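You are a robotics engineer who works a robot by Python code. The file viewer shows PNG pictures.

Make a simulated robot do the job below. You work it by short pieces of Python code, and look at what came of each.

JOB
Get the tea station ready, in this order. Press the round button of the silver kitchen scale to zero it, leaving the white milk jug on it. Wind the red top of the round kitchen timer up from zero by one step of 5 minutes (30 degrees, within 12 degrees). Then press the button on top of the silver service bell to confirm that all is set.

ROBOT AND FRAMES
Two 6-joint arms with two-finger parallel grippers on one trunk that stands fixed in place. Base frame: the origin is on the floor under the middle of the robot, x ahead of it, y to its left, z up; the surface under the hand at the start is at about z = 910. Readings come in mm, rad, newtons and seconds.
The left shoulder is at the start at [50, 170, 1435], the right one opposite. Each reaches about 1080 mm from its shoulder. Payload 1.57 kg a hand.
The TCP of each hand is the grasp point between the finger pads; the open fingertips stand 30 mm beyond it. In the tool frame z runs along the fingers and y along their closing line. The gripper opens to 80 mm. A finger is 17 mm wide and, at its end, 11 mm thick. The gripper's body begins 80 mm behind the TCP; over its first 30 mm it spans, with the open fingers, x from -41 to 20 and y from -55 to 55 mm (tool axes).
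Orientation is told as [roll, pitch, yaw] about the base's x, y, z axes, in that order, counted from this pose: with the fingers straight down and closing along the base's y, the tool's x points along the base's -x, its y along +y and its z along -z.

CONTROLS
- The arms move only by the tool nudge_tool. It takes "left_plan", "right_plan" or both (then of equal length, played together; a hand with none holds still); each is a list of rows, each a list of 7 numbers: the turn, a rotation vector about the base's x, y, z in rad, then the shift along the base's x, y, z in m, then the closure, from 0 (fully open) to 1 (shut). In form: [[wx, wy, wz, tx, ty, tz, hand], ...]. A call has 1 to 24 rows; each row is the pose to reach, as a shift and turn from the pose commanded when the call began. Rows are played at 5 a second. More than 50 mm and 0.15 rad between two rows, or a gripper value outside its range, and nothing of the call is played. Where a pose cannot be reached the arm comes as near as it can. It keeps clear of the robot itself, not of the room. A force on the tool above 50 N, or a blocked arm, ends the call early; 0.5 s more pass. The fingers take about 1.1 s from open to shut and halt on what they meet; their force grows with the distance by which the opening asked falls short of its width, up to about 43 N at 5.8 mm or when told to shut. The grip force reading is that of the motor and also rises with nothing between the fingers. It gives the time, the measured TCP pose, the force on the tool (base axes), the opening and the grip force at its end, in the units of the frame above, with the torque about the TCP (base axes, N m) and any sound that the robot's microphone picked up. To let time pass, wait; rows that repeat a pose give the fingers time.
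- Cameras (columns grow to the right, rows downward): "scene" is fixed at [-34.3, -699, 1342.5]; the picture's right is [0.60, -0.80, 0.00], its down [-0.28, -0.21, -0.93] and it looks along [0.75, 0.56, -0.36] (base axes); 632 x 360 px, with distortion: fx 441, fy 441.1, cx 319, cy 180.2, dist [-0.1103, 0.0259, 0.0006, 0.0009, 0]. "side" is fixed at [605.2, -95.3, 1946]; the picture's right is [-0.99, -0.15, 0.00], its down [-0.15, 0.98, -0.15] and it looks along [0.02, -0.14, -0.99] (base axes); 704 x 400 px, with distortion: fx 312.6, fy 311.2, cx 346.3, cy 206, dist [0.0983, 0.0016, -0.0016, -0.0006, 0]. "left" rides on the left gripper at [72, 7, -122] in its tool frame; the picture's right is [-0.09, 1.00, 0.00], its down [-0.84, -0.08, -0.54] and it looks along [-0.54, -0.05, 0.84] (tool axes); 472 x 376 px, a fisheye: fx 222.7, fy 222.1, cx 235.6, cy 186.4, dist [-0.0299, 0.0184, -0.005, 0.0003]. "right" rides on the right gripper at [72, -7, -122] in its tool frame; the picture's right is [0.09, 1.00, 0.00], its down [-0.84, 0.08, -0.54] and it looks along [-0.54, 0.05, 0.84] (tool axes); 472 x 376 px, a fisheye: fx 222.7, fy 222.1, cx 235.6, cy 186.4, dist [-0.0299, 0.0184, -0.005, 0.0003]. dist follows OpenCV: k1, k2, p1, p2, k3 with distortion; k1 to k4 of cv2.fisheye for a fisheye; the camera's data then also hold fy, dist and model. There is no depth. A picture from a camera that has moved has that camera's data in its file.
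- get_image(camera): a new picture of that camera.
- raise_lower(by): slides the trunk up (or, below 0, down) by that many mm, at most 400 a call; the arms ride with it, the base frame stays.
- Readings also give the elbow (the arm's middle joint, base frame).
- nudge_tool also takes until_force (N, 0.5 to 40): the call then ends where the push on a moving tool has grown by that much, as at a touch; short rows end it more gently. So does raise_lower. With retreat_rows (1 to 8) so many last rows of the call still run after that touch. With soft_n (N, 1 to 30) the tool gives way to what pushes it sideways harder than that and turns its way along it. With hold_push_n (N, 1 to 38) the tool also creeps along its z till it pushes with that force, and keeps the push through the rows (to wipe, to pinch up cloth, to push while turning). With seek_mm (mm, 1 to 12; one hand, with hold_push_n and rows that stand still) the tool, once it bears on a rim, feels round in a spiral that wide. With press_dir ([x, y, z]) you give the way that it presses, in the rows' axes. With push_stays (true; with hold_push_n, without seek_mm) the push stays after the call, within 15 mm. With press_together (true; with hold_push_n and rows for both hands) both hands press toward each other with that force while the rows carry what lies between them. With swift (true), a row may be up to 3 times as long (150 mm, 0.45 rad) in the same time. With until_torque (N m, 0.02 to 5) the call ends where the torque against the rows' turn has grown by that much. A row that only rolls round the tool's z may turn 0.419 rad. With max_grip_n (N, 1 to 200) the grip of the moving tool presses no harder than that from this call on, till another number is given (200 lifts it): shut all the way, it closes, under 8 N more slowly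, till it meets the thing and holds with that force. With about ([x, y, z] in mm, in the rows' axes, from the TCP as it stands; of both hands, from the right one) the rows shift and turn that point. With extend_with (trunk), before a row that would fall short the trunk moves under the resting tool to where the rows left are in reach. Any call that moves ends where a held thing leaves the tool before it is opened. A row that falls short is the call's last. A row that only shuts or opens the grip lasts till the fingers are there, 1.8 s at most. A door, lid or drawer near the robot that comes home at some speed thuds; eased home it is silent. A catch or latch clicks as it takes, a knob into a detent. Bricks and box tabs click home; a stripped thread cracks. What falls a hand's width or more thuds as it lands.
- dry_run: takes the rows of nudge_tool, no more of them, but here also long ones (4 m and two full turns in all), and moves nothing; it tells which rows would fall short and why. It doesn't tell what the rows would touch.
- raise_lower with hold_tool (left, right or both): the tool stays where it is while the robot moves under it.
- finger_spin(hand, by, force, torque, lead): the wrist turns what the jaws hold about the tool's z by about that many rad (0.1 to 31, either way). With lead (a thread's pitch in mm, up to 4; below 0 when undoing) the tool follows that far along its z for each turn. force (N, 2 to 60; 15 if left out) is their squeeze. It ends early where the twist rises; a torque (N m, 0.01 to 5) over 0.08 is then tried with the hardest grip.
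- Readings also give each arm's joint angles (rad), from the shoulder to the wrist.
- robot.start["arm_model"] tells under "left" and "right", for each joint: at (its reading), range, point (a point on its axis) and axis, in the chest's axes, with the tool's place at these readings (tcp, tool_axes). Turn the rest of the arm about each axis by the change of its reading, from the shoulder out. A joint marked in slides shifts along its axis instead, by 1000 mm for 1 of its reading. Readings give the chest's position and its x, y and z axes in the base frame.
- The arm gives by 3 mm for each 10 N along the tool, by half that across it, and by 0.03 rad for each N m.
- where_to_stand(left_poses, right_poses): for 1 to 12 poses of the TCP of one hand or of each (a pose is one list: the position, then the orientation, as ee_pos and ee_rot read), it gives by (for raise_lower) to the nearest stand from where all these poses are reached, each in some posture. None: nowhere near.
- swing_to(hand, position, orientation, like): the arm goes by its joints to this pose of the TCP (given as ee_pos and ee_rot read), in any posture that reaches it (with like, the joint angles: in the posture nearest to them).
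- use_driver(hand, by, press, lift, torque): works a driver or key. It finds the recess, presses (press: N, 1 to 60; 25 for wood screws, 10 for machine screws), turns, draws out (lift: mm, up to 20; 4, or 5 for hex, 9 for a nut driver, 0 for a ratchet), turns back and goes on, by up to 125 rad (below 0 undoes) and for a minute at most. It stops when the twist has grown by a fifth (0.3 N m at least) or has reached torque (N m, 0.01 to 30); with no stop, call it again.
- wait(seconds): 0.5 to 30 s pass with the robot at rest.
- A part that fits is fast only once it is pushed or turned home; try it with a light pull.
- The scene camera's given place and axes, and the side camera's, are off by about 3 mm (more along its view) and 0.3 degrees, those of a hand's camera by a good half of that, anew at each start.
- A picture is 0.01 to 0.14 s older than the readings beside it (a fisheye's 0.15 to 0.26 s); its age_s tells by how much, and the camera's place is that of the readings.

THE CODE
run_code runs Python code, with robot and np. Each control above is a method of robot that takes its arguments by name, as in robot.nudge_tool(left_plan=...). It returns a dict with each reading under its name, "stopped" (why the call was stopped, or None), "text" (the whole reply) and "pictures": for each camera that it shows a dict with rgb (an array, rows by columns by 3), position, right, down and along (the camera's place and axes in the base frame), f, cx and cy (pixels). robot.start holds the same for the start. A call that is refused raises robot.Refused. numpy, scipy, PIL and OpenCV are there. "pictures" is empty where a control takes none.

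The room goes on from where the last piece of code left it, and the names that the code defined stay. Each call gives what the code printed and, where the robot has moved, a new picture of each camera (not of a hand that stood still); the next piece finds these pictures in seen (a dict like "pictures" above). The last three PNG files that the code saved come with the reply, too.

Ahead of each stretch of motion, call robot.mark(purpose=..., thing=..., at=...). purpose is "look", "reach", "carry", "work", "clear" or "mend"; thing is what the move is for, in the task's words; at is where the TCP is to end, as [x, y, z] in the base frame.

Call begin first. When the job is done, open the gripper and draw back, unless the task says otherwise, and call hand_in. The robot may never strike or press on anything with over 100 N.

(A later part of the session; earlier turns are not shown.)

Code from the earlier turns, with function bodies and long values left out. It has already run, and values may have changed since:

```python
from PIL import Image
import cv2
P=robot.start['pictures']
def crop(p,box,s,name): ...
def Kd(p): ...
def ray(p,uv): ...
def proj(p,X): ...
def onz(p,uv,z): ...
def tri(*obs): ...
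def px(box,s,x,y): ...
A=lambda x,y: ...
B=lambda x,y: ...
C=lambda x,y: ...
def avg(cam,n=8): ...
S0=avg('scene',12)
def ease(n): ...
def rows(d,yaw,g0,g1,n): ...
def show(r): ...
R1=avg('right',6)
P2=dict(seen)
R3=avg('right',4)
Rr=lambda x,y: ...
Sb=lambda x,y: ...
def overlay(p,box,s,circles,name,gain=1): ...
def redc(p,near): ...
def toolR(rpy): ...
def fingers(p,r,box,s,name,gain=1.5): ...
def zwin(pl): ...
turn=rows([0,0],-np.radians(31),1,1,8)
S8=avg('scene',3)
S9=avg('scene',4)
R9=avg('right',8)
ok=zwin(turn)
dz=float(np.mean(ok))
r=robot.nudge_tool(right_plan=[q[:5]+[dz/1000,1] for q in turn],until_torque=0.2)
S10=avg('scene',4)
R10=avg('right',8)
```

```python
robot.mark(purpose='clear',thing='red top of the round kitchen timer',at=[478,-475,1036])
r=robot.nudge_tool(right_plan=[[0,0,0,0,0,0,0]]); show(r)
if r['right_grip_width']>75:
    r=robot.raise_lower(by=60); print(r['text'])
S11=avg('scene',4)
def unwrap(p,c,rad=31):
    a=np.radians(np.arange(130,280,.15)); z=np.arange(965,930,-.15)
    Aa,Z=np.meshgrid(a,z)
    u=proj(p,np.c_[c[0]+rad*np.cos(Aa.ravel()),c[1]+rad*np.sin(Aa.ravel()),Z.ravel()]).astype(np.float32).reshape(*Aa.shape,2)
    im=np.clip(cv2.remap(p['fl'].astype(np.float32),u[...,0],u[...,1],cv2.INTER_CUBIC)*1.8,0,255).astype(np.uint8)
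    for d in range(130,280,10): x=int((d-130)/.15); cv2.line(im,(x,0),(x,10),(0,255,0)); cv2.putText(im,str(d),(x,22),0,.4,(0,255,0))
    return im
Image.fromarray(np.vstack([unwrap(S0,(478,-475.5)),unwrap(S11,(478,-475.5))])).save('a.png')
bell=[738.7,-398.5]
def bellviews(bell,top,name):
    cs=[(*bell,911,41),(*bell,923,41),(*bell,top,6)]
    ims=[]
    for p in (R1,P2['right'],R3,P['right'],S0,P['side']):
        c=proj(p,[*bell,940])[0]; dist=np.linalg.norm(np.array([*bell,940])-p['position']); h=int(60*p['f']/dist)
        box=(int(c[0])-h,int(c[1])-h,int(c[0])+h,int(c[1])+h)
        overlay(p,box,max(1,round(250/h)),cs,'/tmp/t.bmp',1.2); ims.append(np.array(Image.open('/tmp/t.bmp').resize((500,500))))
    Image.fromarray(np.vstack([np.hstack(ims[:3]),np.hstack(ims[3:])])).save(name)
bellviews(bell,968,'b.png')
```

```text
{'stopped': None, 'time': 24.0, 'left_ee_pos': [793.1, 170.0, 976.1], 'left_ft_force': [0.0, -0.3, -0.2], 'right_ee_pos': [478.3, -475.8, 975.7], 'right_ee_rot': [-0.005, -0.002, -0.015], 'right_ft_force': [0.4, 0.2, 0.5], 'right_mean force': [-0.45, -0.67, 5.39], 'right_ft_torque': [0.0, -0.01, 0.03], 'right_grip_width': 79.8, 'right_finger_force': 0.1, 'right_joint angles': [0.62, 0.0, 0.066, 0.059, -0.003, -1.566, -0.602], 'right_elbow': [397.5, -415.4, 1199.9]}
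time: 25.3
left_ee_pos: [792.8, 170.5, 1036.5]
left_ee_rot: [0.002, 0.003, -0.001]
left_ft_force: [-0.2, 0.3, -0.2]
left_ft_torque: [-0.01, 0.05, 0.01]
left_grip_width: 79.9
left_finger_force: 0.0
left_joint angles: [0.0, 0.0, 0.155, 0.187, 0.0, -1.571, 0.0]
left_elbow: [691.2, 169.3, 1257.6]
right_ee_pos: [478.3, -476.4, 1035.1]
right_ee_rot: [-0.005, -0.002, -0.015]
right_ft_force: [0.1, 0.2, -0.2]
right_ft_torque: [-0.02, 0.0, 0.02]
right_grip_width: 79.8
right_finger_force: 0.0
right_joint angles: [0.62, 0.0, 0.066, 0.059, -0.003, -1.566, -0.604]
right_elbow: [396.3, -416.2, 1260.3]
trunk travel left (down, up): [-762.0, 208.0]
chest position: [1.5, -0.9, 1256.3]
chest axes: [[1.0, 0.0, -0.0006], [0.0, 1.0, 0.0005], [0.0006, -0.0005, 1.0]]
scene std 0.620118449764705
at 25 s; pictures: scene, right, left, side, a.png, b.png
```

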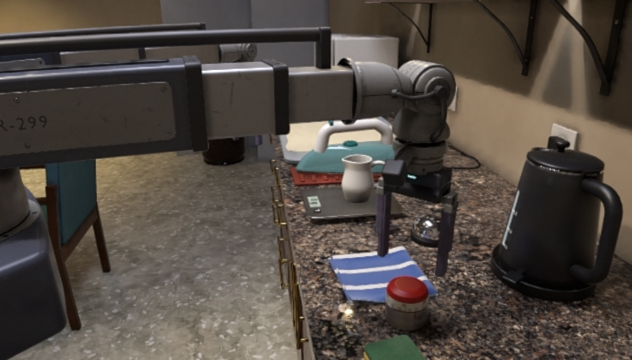

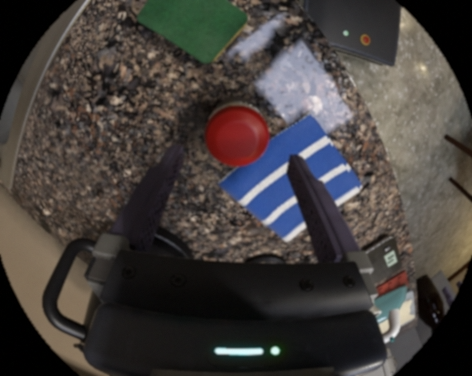

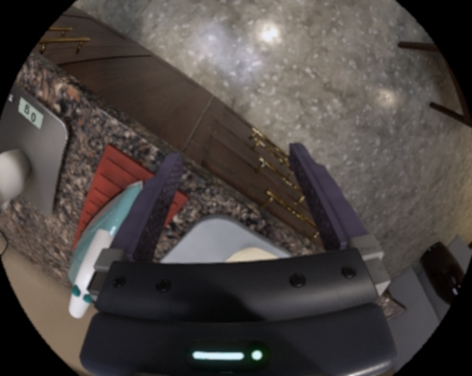

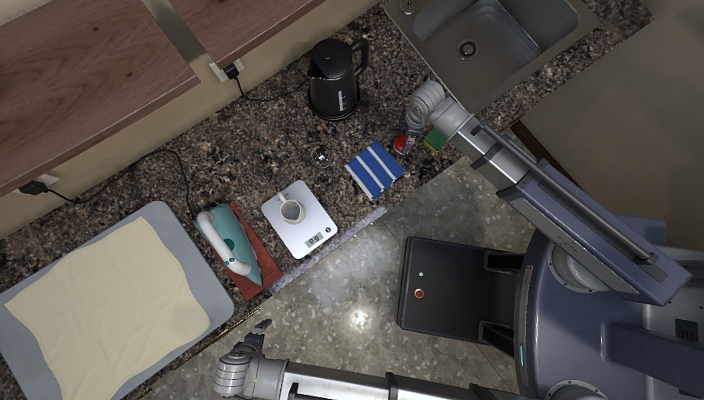

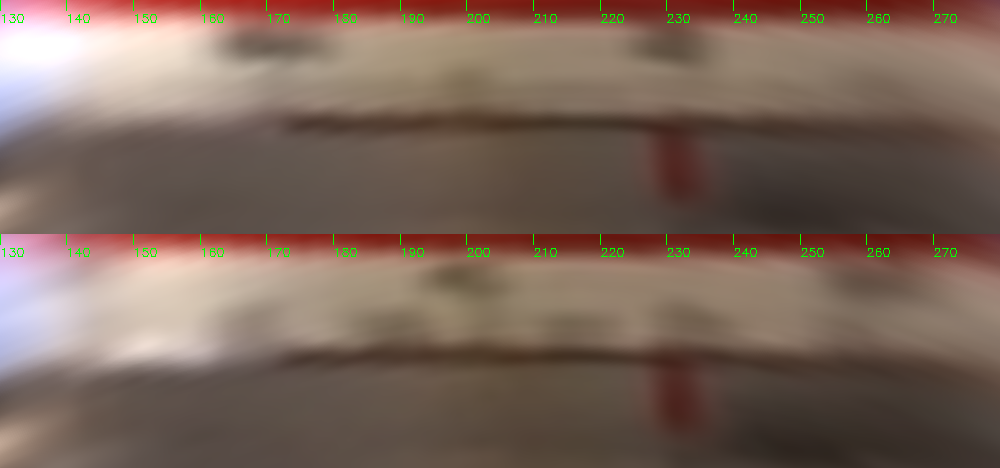

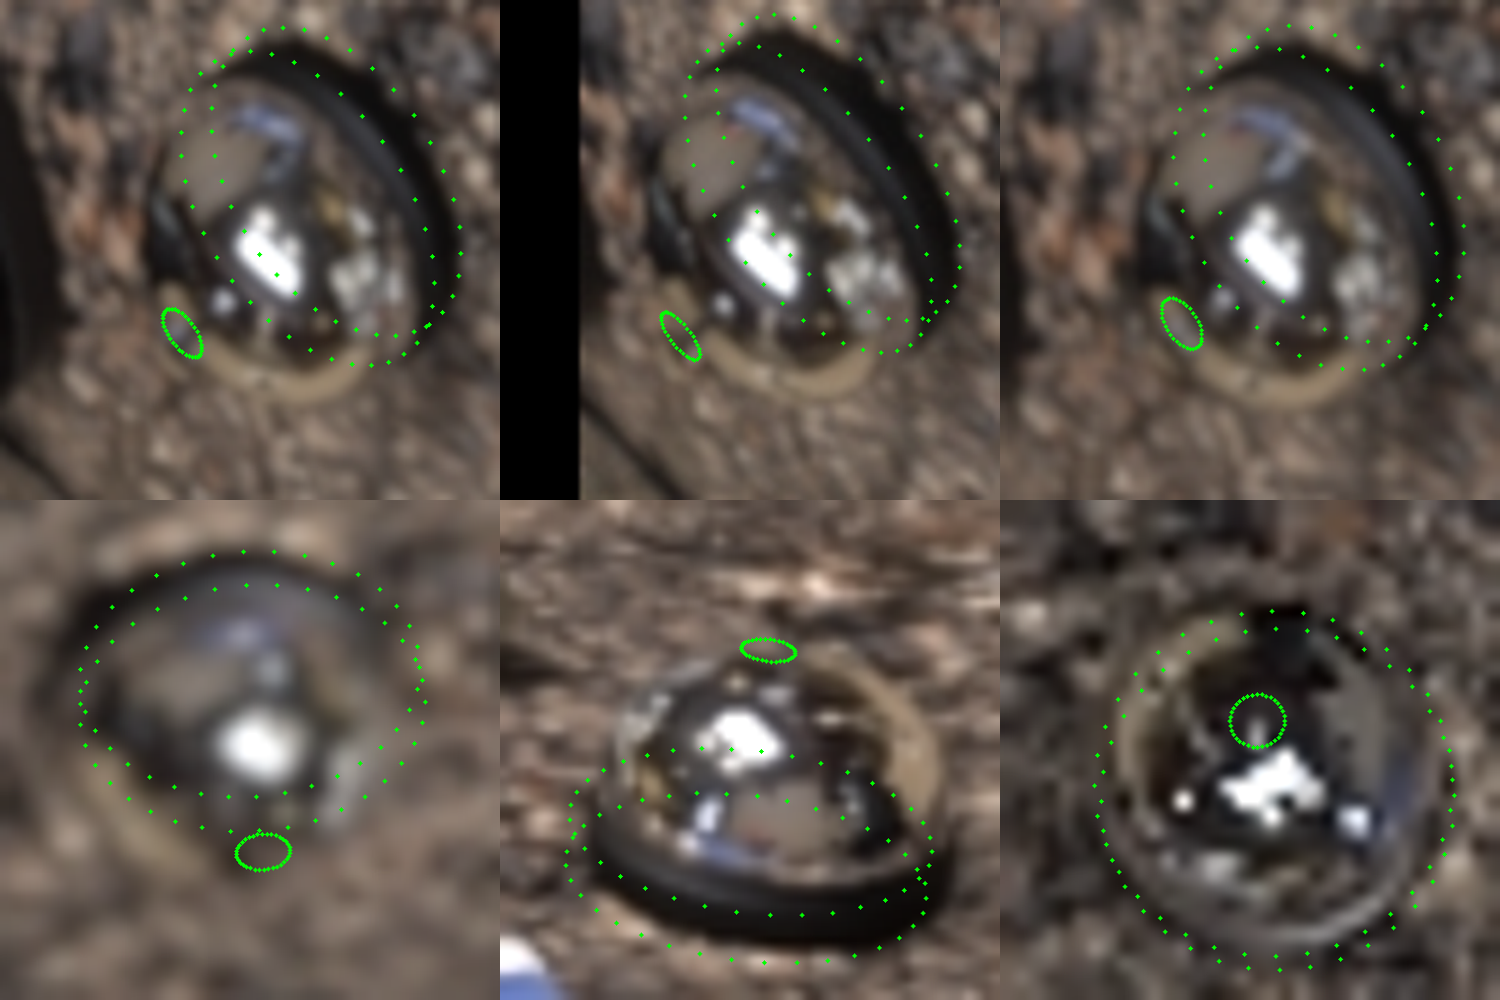

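```python
bell=np.array([740,-401.])
pl=rows(bell-np.array([478.2,-475.8]),0,0,1,12)
ok=zwin(pl); dz=float(np.median(ok))
robot.mark(purpose='reach',thing='button on top of the silver service bell',at=[740,-401,1000])
r=robot.nudge_tool(right_plan=[q[:5]+[dz/1000,q[6]] for q in pl]); print(r['text'])
R12=avg('right',8); S12=avg('scene',3)
cs=[(*bell,911,40),(*bell,923,40),(*bell,968,6)]
overlay(R12,(180,75,290,175),9,cs,'a.png')
fingers(S12,r,(395,170,470,255),11,'b.png',1.2)
```

```text
ok dz [np.float64(-2.5), np.float64(-2.0), np.float64(-1.5), np.float64(-1.0), np.float64(-0.5), np.float64(0.0)]
time: 27.8
left_ee_pos: [793.0, 170.3, 1036.9]
left_ee_rot: [0.002, 0.003, -0.001]
left_ft_force: [-0.8, 0.0, -0.1]
left_ft_torque: [-0.03, 0.0, -0.01]
left_grip_width: 79.9
left_finger_force: 0.0
left_joint angles: [0.0, 0.0, 0.155, 0.187, 0.0, -1.571, 0.0]
left_elbow: [694.9, 170.1, 1256.6]
right_ee_pos: [715.1, -406.2, 1036.4]
right_ee_rot: [-0.008, -0.001, -0.016]
right_ft_force: [-0.1, -0.2, -0.1]
right_ft_torque: [0.01, 0.02, -0.01]
right_grip_width: 35.9
right_finger_force: 0.1
right_joint angles: [0.339, 0.0, 0.155, 0.148, -0.007, -1.567, -0.323]
right_elbow: [618.0, -372.2, 1258.9]
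right hand out of reach, approached as far as the arm can: row 10 (row 10: the arm can't take that pose from this posture; short by 11.0 mm and 0.0 rad)
right joints allow a turn about the tool's z of: [3.316, -2.618]
trunk travel left (down, up): [-762.0, 208.0]
chest position: [1.7, -0.8, 1256.8]
chest axes: [[1.0, 0.0, -0.0008], [0.0, 1.0, 0.0004], [0.0008, -0.0004, 1.0]]
right std 2.001319464197273
scene std 0.5782420125209272
at 28 s; pictures: scene, right, side, a.png, b.png
```

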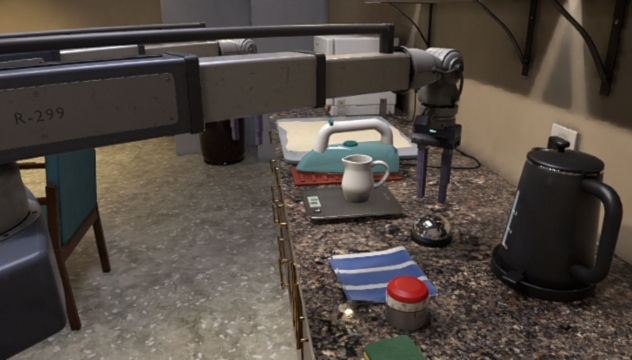

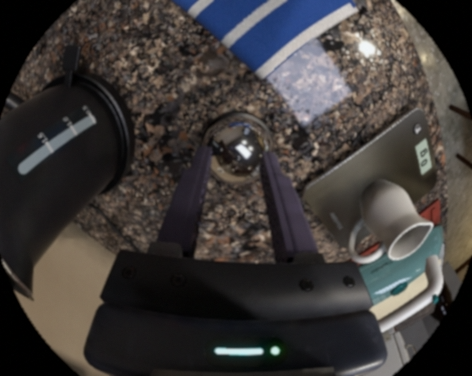

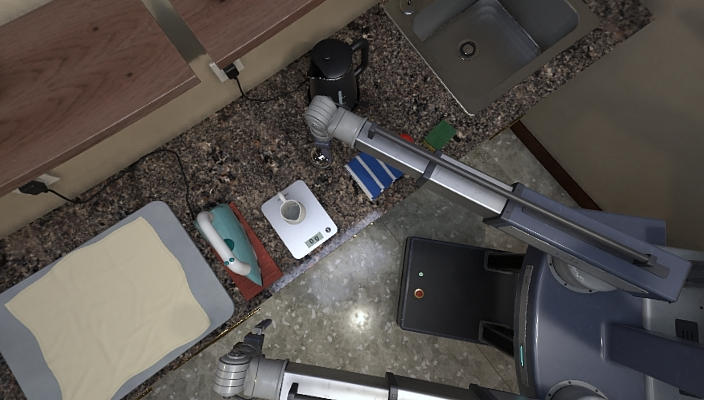

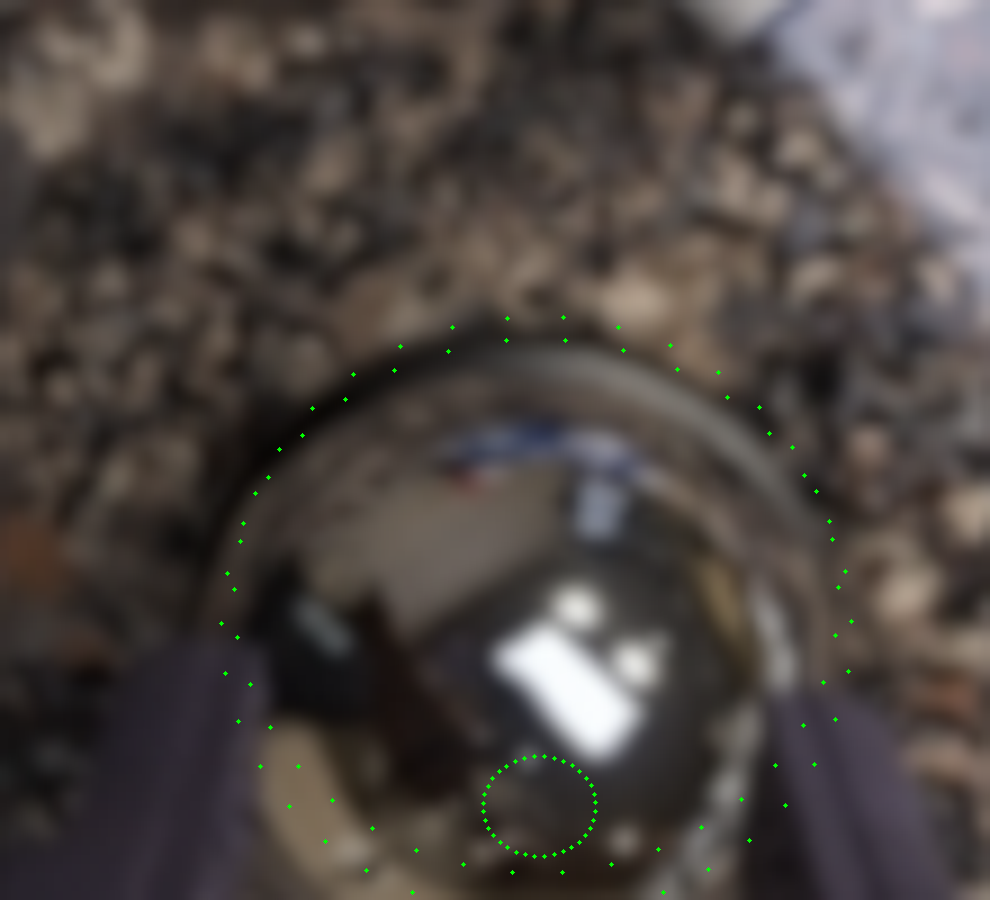

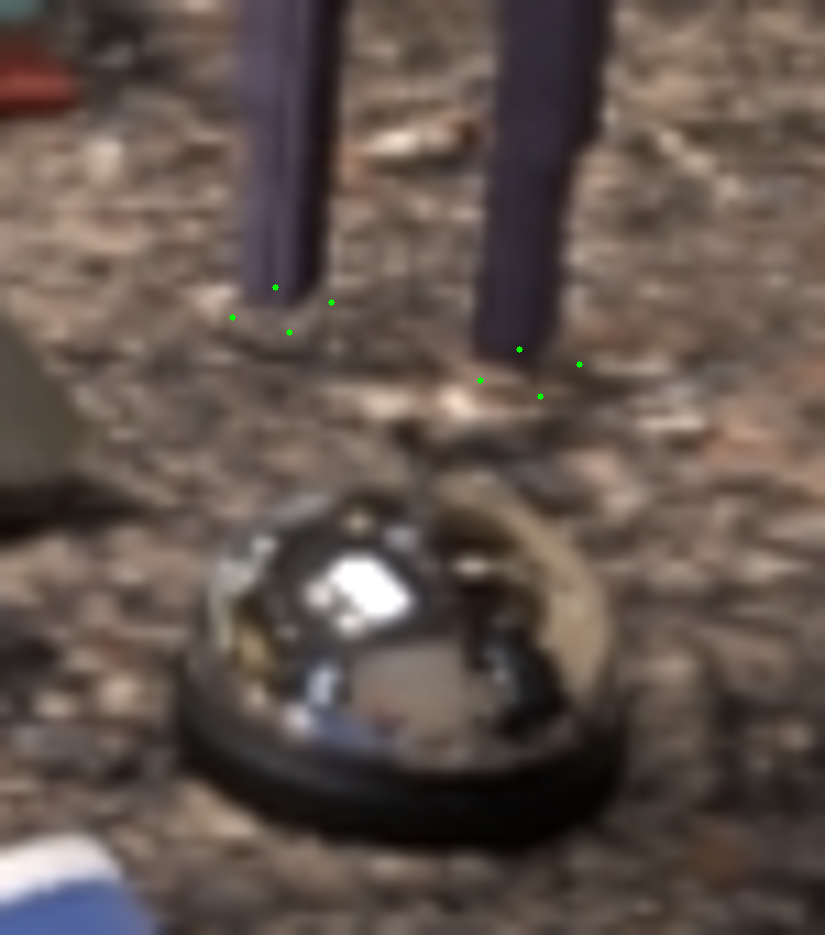

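```python
bell=np.array([741,-402.5])
cs=[(*bell,911,40),(*bell,923,40),(*bell,968,6)]
overlay(R12,(195,105,285,195),11,cs,'a.png',1.3)
crop(np.clip(R12['fl']*1.6,0,255).astype(np.uint8),(195,105,285,195),11,'c.png')
bellviews(list(bell),968,'b.png')
pl=rows(bell-np.array(r['right_ee_pos'][:2]),0,1,1,3)
ok=zwin(pl)
```

```text
ok dz [np.float64(-3.0), np.float64(-2.5), np.float64(-2.0), np.float64(-1.5), np.float64(-1.0), np.float64(-0.5), np.float64(0.0), np.float64(0.5), np.float64(1.0)]
at 29 s; pictures: scene, right, side, a.png, c.png, b.png
```

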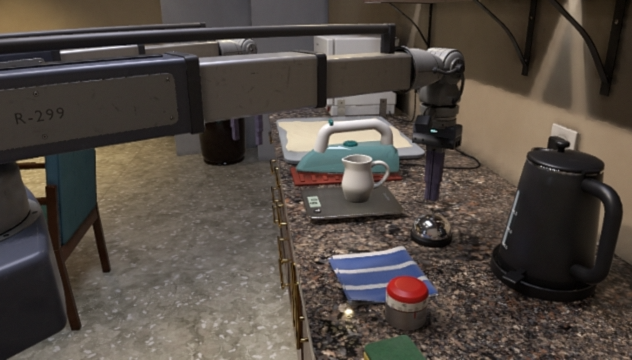

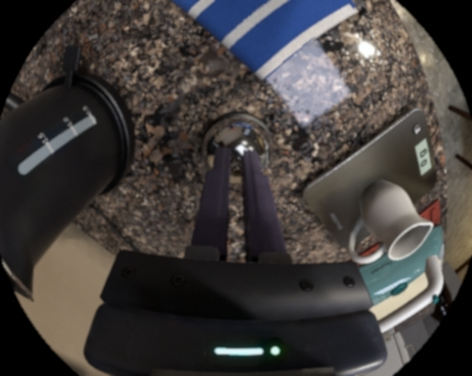

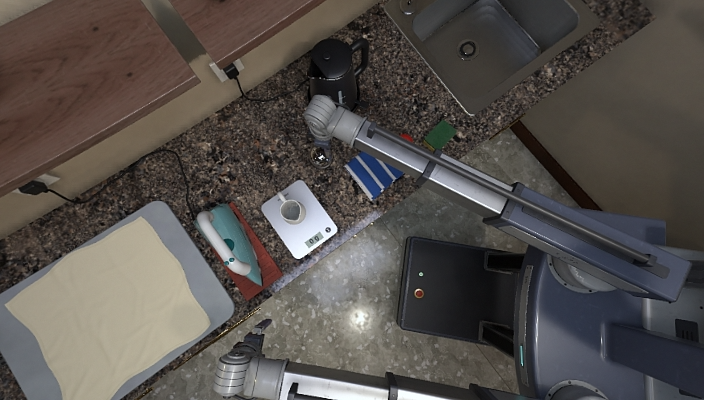

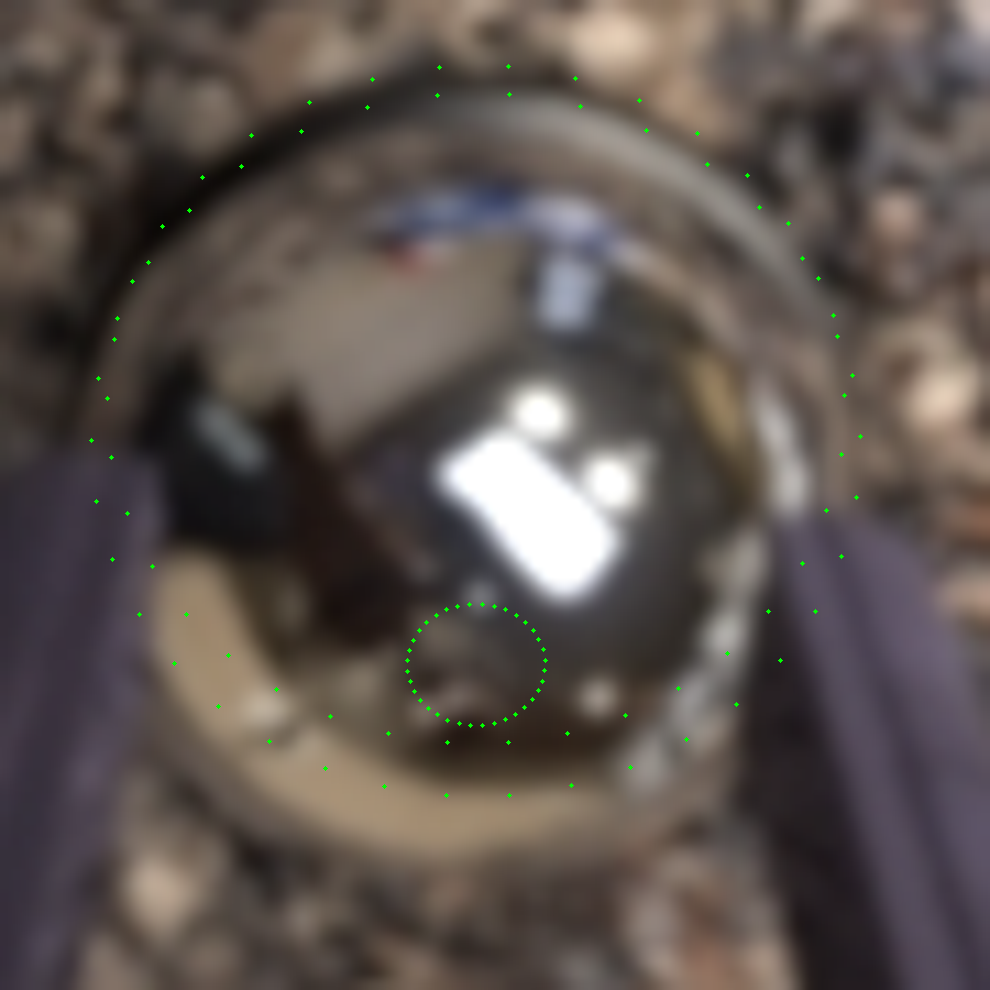

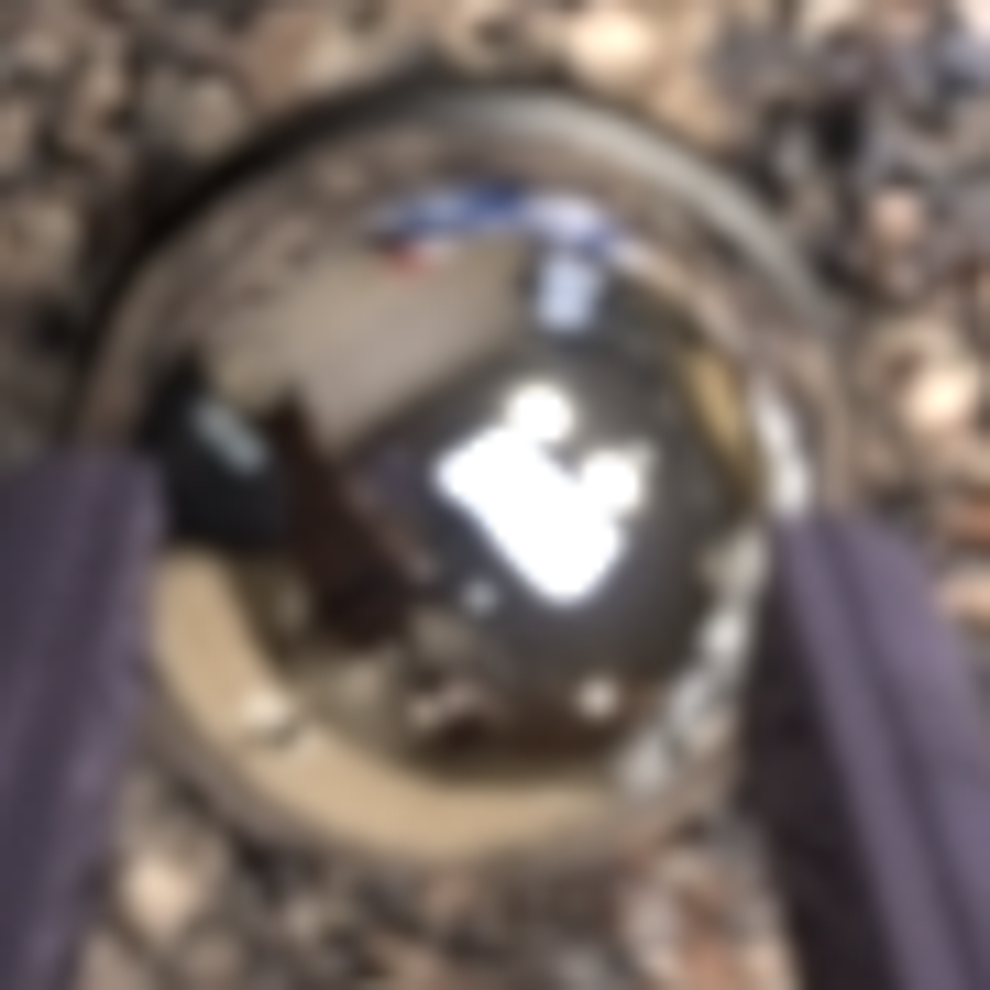

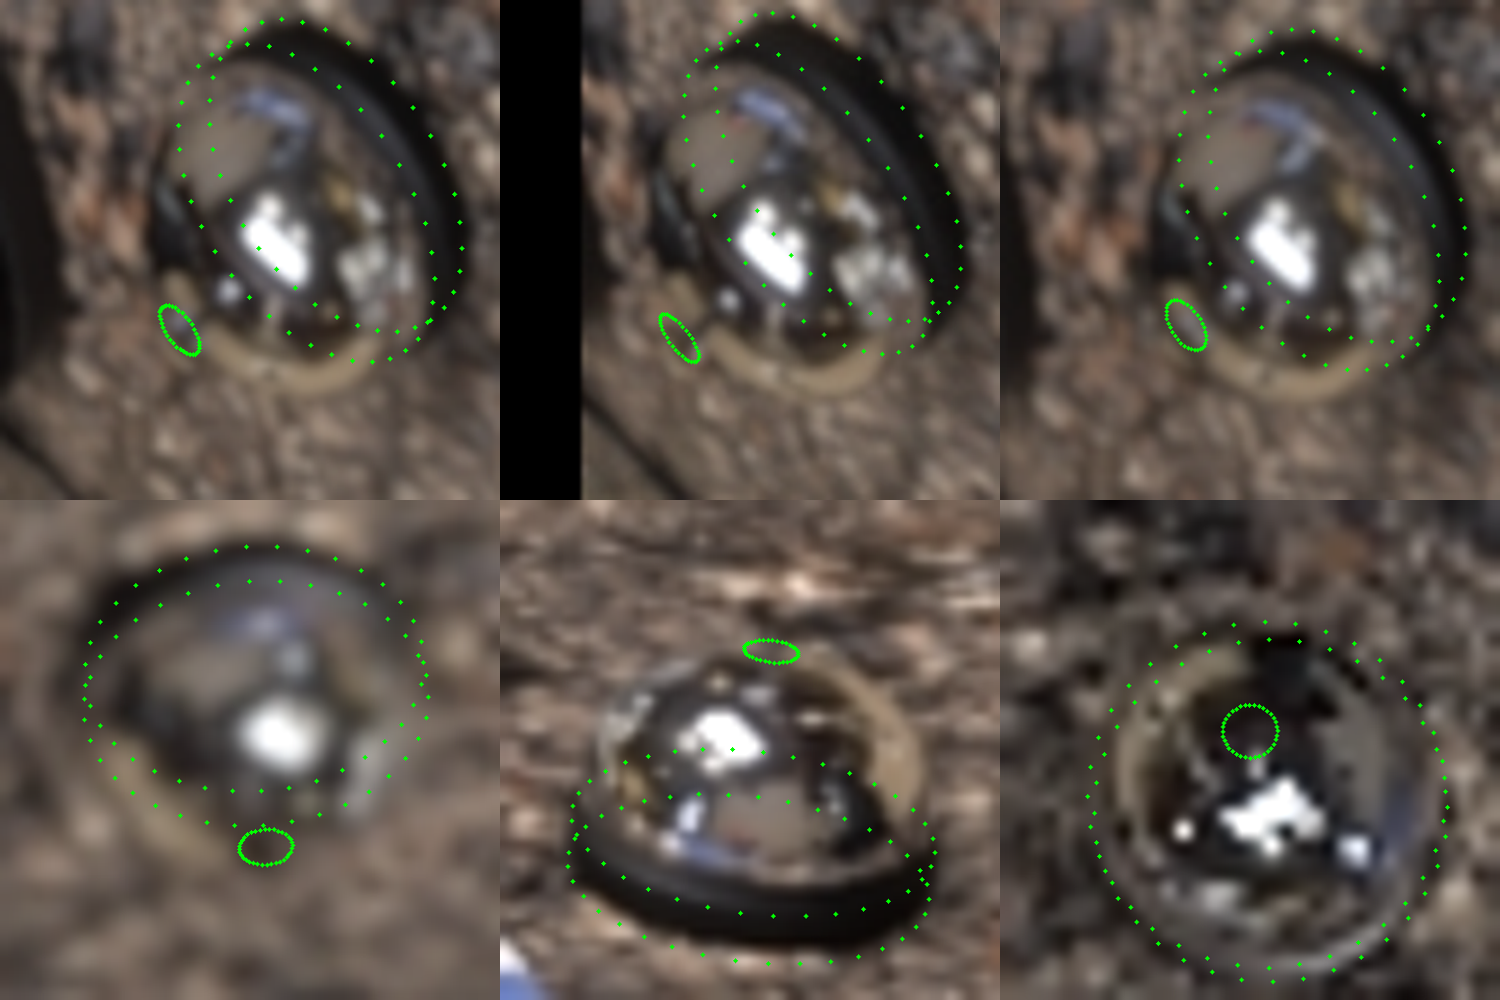

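```python
bell=np.array([740.5,-403])
pl=rows(bell-np.array(r['right_ee_pos'][:2]),0,1,1,4)
robot.mark(purpose='reach',thing='button on top of the silver service bell',at=[740.5,-403,1036])
r=robot.nudge_tool(right_plan=[q[:5]+[-0.001,1] for q in pl],max_grip_n=200); print(r['text'])
if np.linalg.norm(np.array(r['right_ee_pos'][:2])-bell)<2.5 and r['right_grip_width']<2:
    robot.mark(purpose='work',thing='button on top of the silver service bell',at=[740.5,-403,992])
    r=robot.raise_lower(by=-50,until_force=4); print(r['text'])
S13=avg('scene',3); fingers(S13,r,(395,170,470,255),11,'b.png',1.2)
```

```text
time: 30.7
left_ee_pos: [793.1, 170.3, 1036.9]
left_ee_rot: [0.001, 0.003, -0.001]
left_ft_force: [0.5, -0.7, 0.8]
left_ft_torque: [0.0, -0.04, -0.03]
left_grip_width: 79.9
left_finger_force: 0.1
left_joint angles: [0.0, 0.0, 0.155, 0.187, 0.0, -1.571, 0.0]
left_elbow: [694.9, 170.1, 1256.6]
right_ee_pos: [738.0, -403.4, 1036.2]
right_ee_rot: [-0.008, 0.005, -0.016]
right_ft_force: [-0.1, -0.8, -0.6]
right_ft_torque: [0.0, 0.02, 0.0]
right_grip_width: 0.2
right_finger_force: 0.0
right_joint angles: [0.326, 0.0, 0.168, 0.159, -0.007, -1.571, -0.311]
right_elbow: [645.2, -371.6, 1257.2]
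right joints allow a turn about the tool's z of: [3.316, -2.618]
trunk travel left (down, up): [-762.0, 208.0]
chest position: [1.8, -0.7, 1256.8]
chest axes: [[1.0, 0.0, -0.0008], [0.0, 1.0, 0.0003], [0.0008, -0.0003, 1.0]]
scene std 0.553956305637408
at 31 s; pictures: scene, right, side, b.png
```

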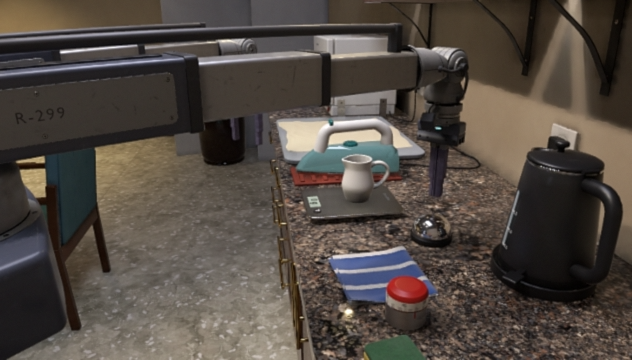

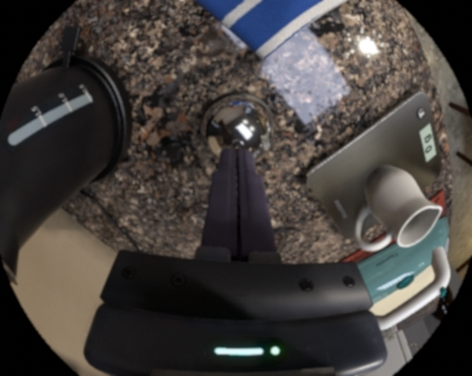

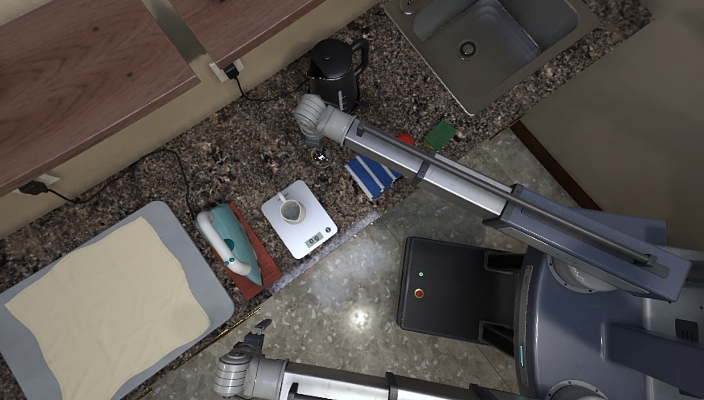

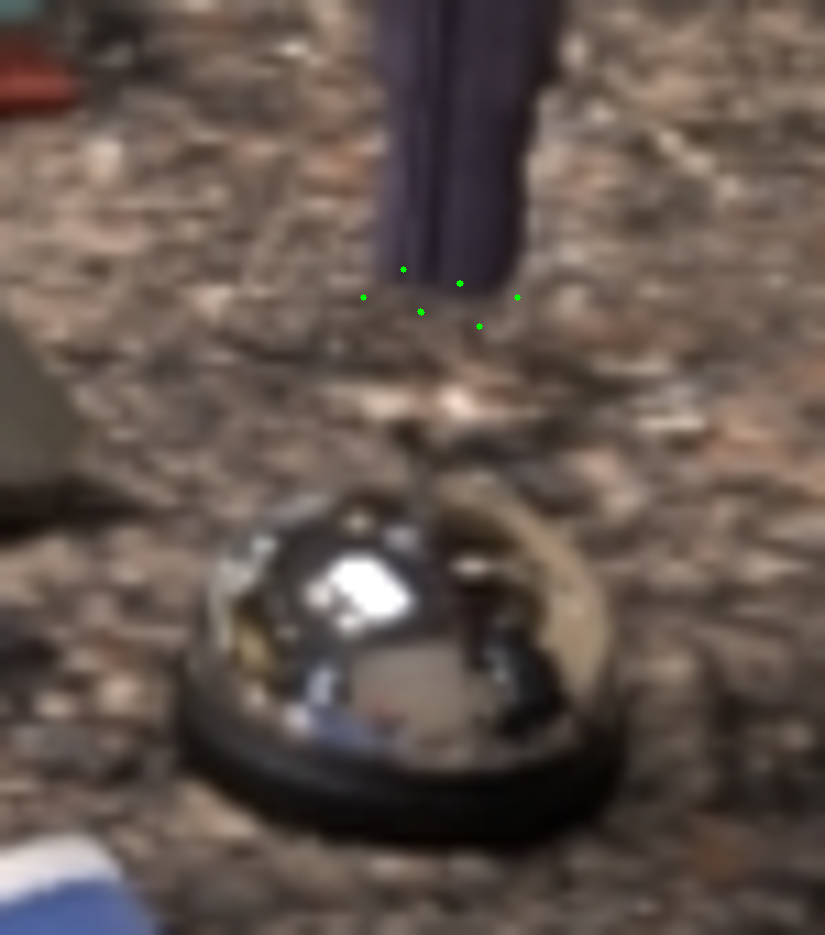

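```python
robot.mark(purpose='work',thing='button on top of the silver service bell',at=[738.5,-403,992])
r=robot.raise_lower(by=-52,until_force=4); print(r['text'])
S14=avg('scene',2); fingers(S14,r,(395,170,470,255),11,'b.png',1.2)
```

```text
time: 33.9
left_ee_pos: [791.6, 170.3, 997.6]
left_ee_rot: [0.001, 0.001, -0.001]
left_ft_force: [-0.3, 0.3, -0.8]
left_ft_torque: [-0.01, 0.03, -0.03]
left_grip_width: 79.9
left_finger_force: 0.1
left_joint angles: [0.0, 0.0, 0.155, 0.187, 0.0, -1.571, 0.0]
left_elbow: [696.0, 171.1, 1214.4]
right_ee_pos: [738.5, -404.0, 995.9]
right_ee_rot: [-0.006, -0.002, -0.015]
right_ft_force: [-0.6, -0.3, 7.8]
right_ft_torque: [0.05, -0.04, 0.0]
right_grip_width: 0.1
right_finger_force: 0.0
right_joint angles: [0.326, 0.0, 0.168, 0.161, -0.007, -1.569, -0.311]
right_elbow: [642.9, -370.4, 1218.9]
trunk travel left (down, up): [-722.0, 248.0]
chest position: [-1.1, -0.5, 1216.0]
chest axes: [[1.0, 0.0, -0.0002], [0.0, 1.0, 0.0], [0.0002, 0.0, 1.0]]
heard: click
stopped: the force on the tool changed by as much as was asked; the commanded pose is now the measured one
scene std 0.4133482770745429
at 34 s; pictures: scene, right, left, side, b.png
```

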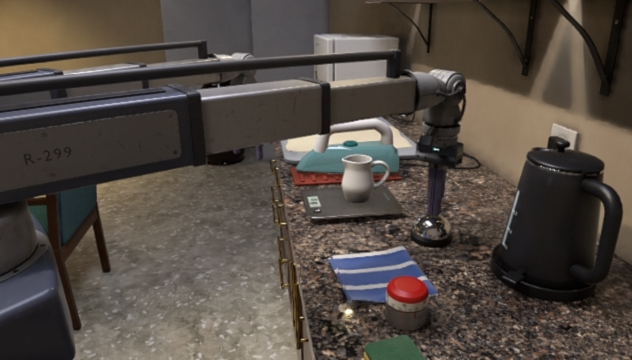

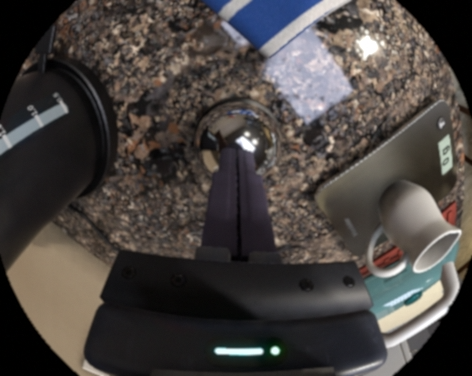

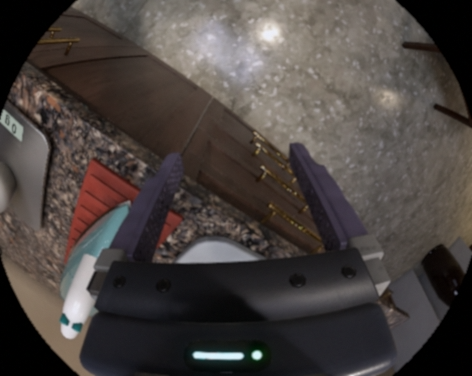

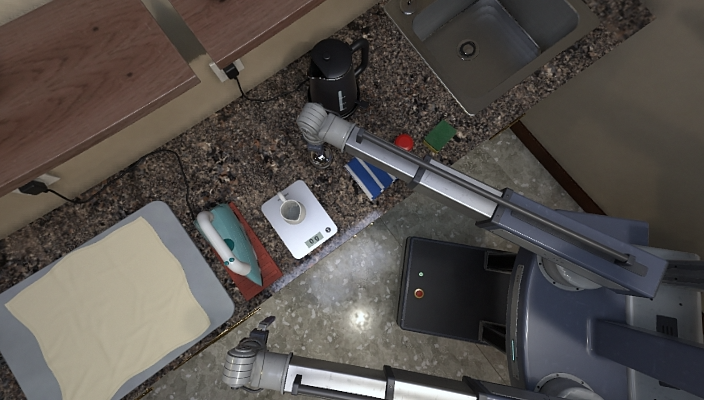

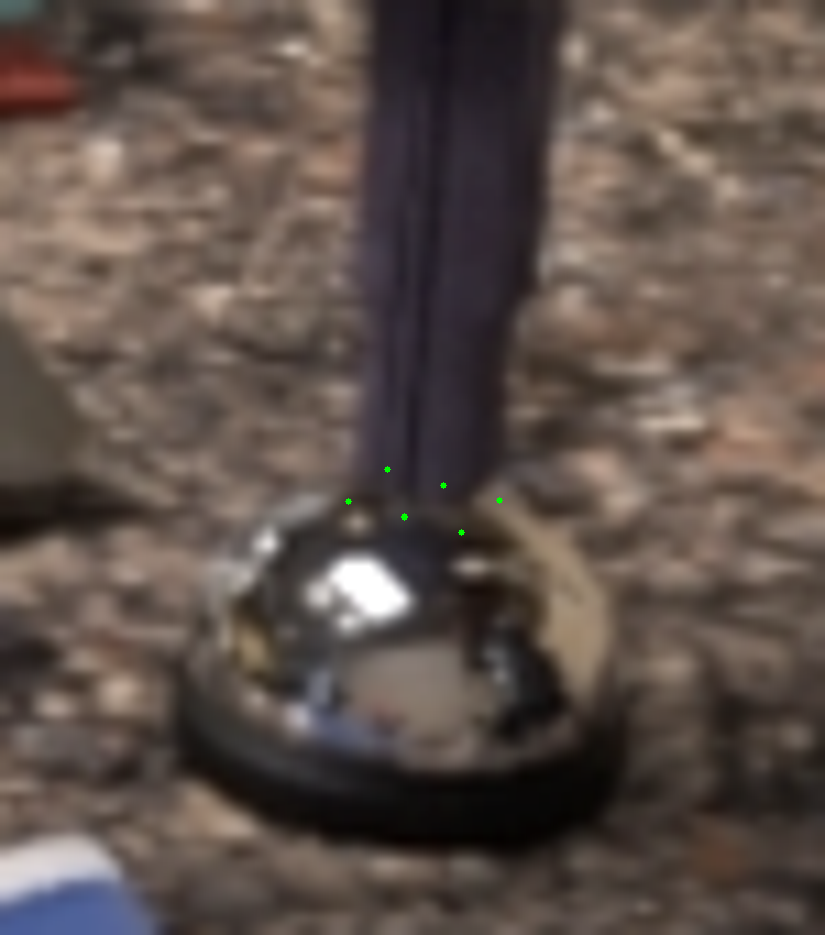

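```python
robot.mark(purpose='clear',thing='button on top of the silver service bell',at=[598,-345,1071])
r=robot.raise_lower(by=75); print(r['text'])
pl=rows([-140,58],0,1,0,8)
ok=zwin(pl); dz=float(np.median(ok))
r=robot.nudge_tool(right_plan=[q[:5]+[dz/1000,q[6]] for q in pl]); print(r['text'])
S15=avg('scene',4); D15=avg('side',3)
Image.fromarray(np.vstack([unwrap(S0,(478,-475.5)),unwrap(S15,(478,-475.5))])).save('a.png')
crop(np.hstack([S0['rgb'][140:345,290:470],S15['rgb'][140:345,290:470]]),(0,0,360,205),4,'b.png')
crop(D15,(250,120,430,270),6,'c.png')
```

```text
time: 35.3
left_ee_pos: [793.1, 170.4, 1069.7]
left_ee_rot: [0.001, 0.003, -0.001]
left_ft_force: [0.3, 0.3, 0.1]
left_ft_torque: [0.01, 0.0, -0.02]
left_grip_width: 79.9
left_finger_force: 0.0
left_joint angles: [0.0, 0.0, 0.155, 0.187, 0.0, -1.571, 0.0]
left_elbow: [691.6, 169.5, 1291.2]
right_ee_pos: [737.3, -405.8, 1070.4]
right_ee_rot: [-0.007, 0.004, -0.015]
right_ft_force: [0.0, -0.4, 0.5]
right_ft_torque: [0.0, 0.0, 0.01]
right_grip_width: 0.2
right_finger_force: 0.1
right_joint angles: [0.326, 0.0, 0.168, 0.161, -0.007, -1.571, -0.311]
right_elbow: [644.6, -371.9, 1292.4]
trunk travel left (down, up): [-797.0, 173.0]
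chest position: [1.0, -0.0, 1293.0]
chest axes: [[1.0, 0.0, -0.001], [0.0, 1.0, 0.0003], [0.001, -0.0003, 1.0]]
ok dz [np.float64(-2.5), np.float64(-2.0), np.float64(-1.5), np.float64(-1.0), np.float64(-0.5), np.float64(0.0), np.float64(0.5)]
time: 37.5
left_ee_pos: [792.6, 170.1, 1070.1]
left_ee_rot: [0.001, 0.003, -0.001]
left_ft_force: [-0.3, 0.2, 0.1]
left_ft_torque: [0.01, 0.02, 0.03]
left_grip_width: 79.9
left_finger_force: 0.1
left_joint angles: [0.0, 0.0, 0.155, 0.187, 0.0, -1.571, 0.0]
left_elbow: [691.6, 169.5, 1291.2]
right_ee_pos: [598.3, -346.8, 1071.2]
right_ee_rot: [-0.007, 0.004, -0.015]
right_ft_force: [-0.5, 0.6, 0.1]
right_ft_torque: [0.03, -0.02, -0.02]
right_grip_width: 79.8
right_finger_force: 0.0
right_joint angles: [0.309, 0.0, 0.091, 0.084, -0.007, -1.571, -0.293]
right_elbow: [504.1, -317.3, 1292.9]
right joints allow a turn about the tool's z of: [0.0, 0.0]
trunk travel left (down, up): [-797.0, 173.0]
chest position: [0.6, 0.1, 1293.1]
chest axes: [[1.0, 0.0, -0.0007], [0.0, 1.0, 0.0003], [0.0007, -0.0003, 1.0]]
scene std 0.6203512697432139
side std 0.5375022529168699
at 37 s; pictures: scene, right, left, side, a.png, b.png, c.png
```

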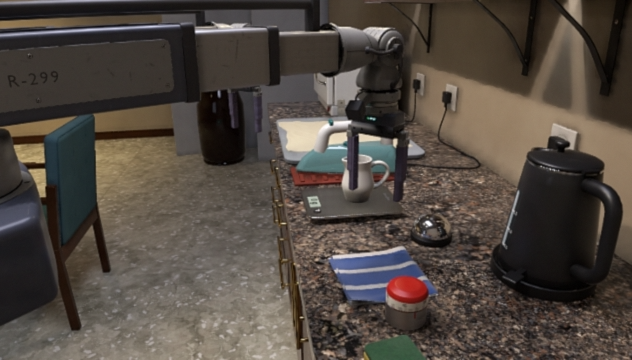

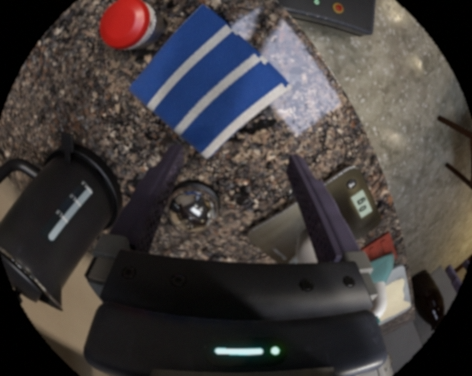

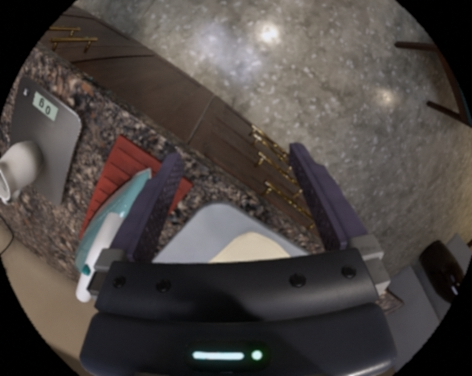

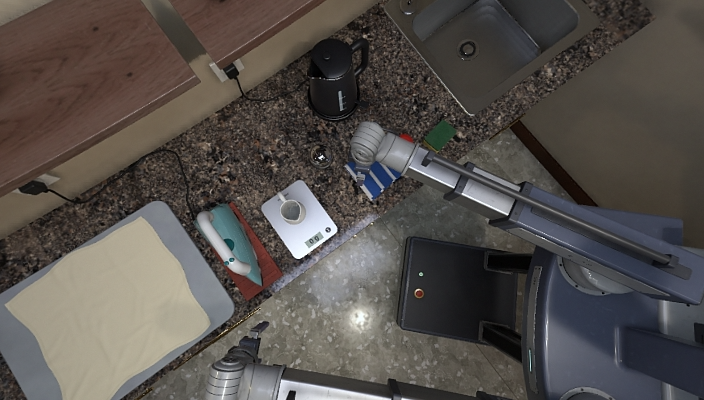

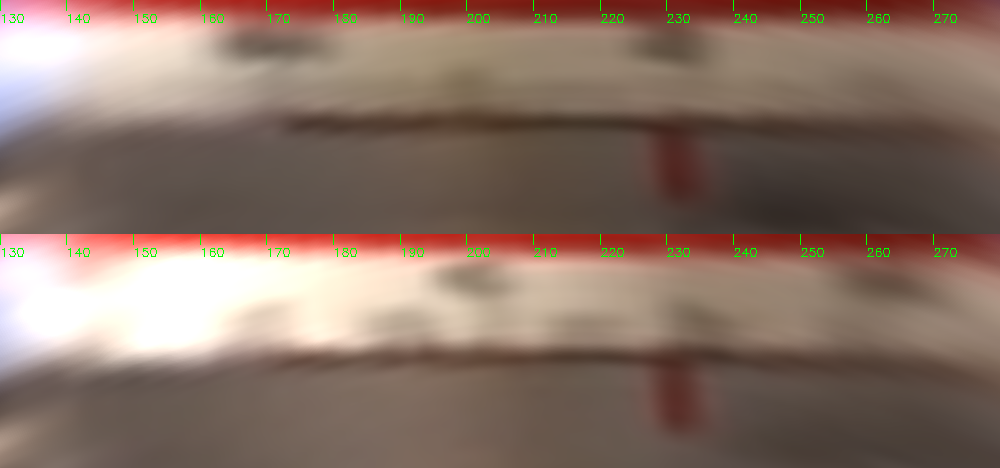

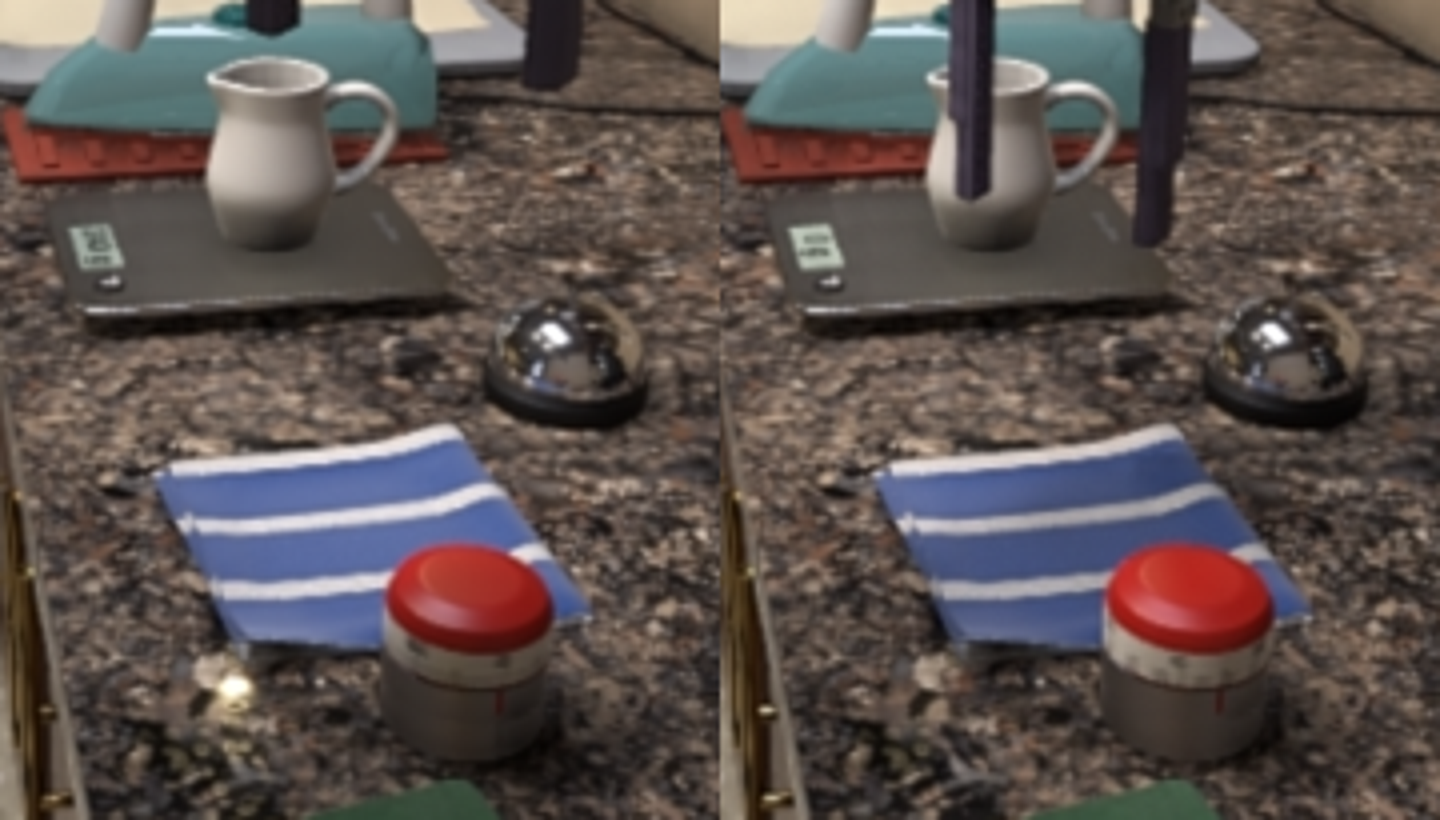

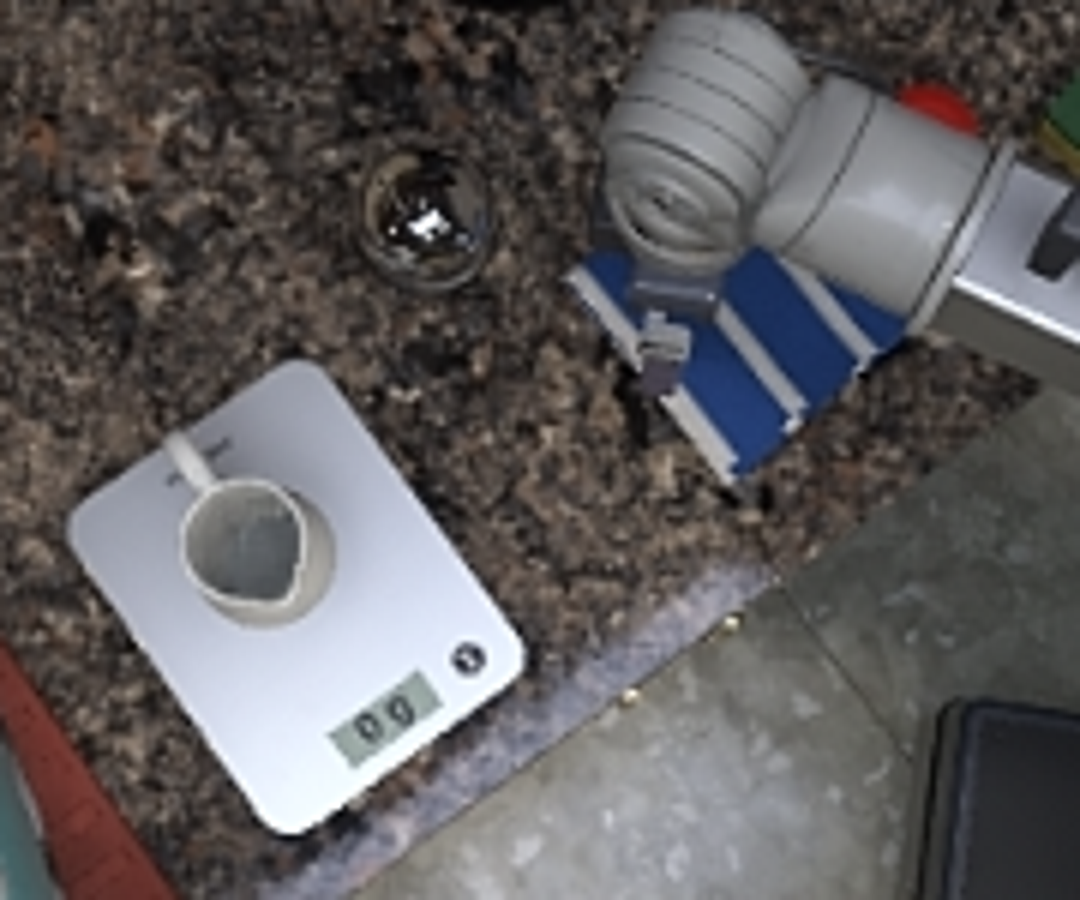

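Request:
hand_in()

```text
Handed in.
```

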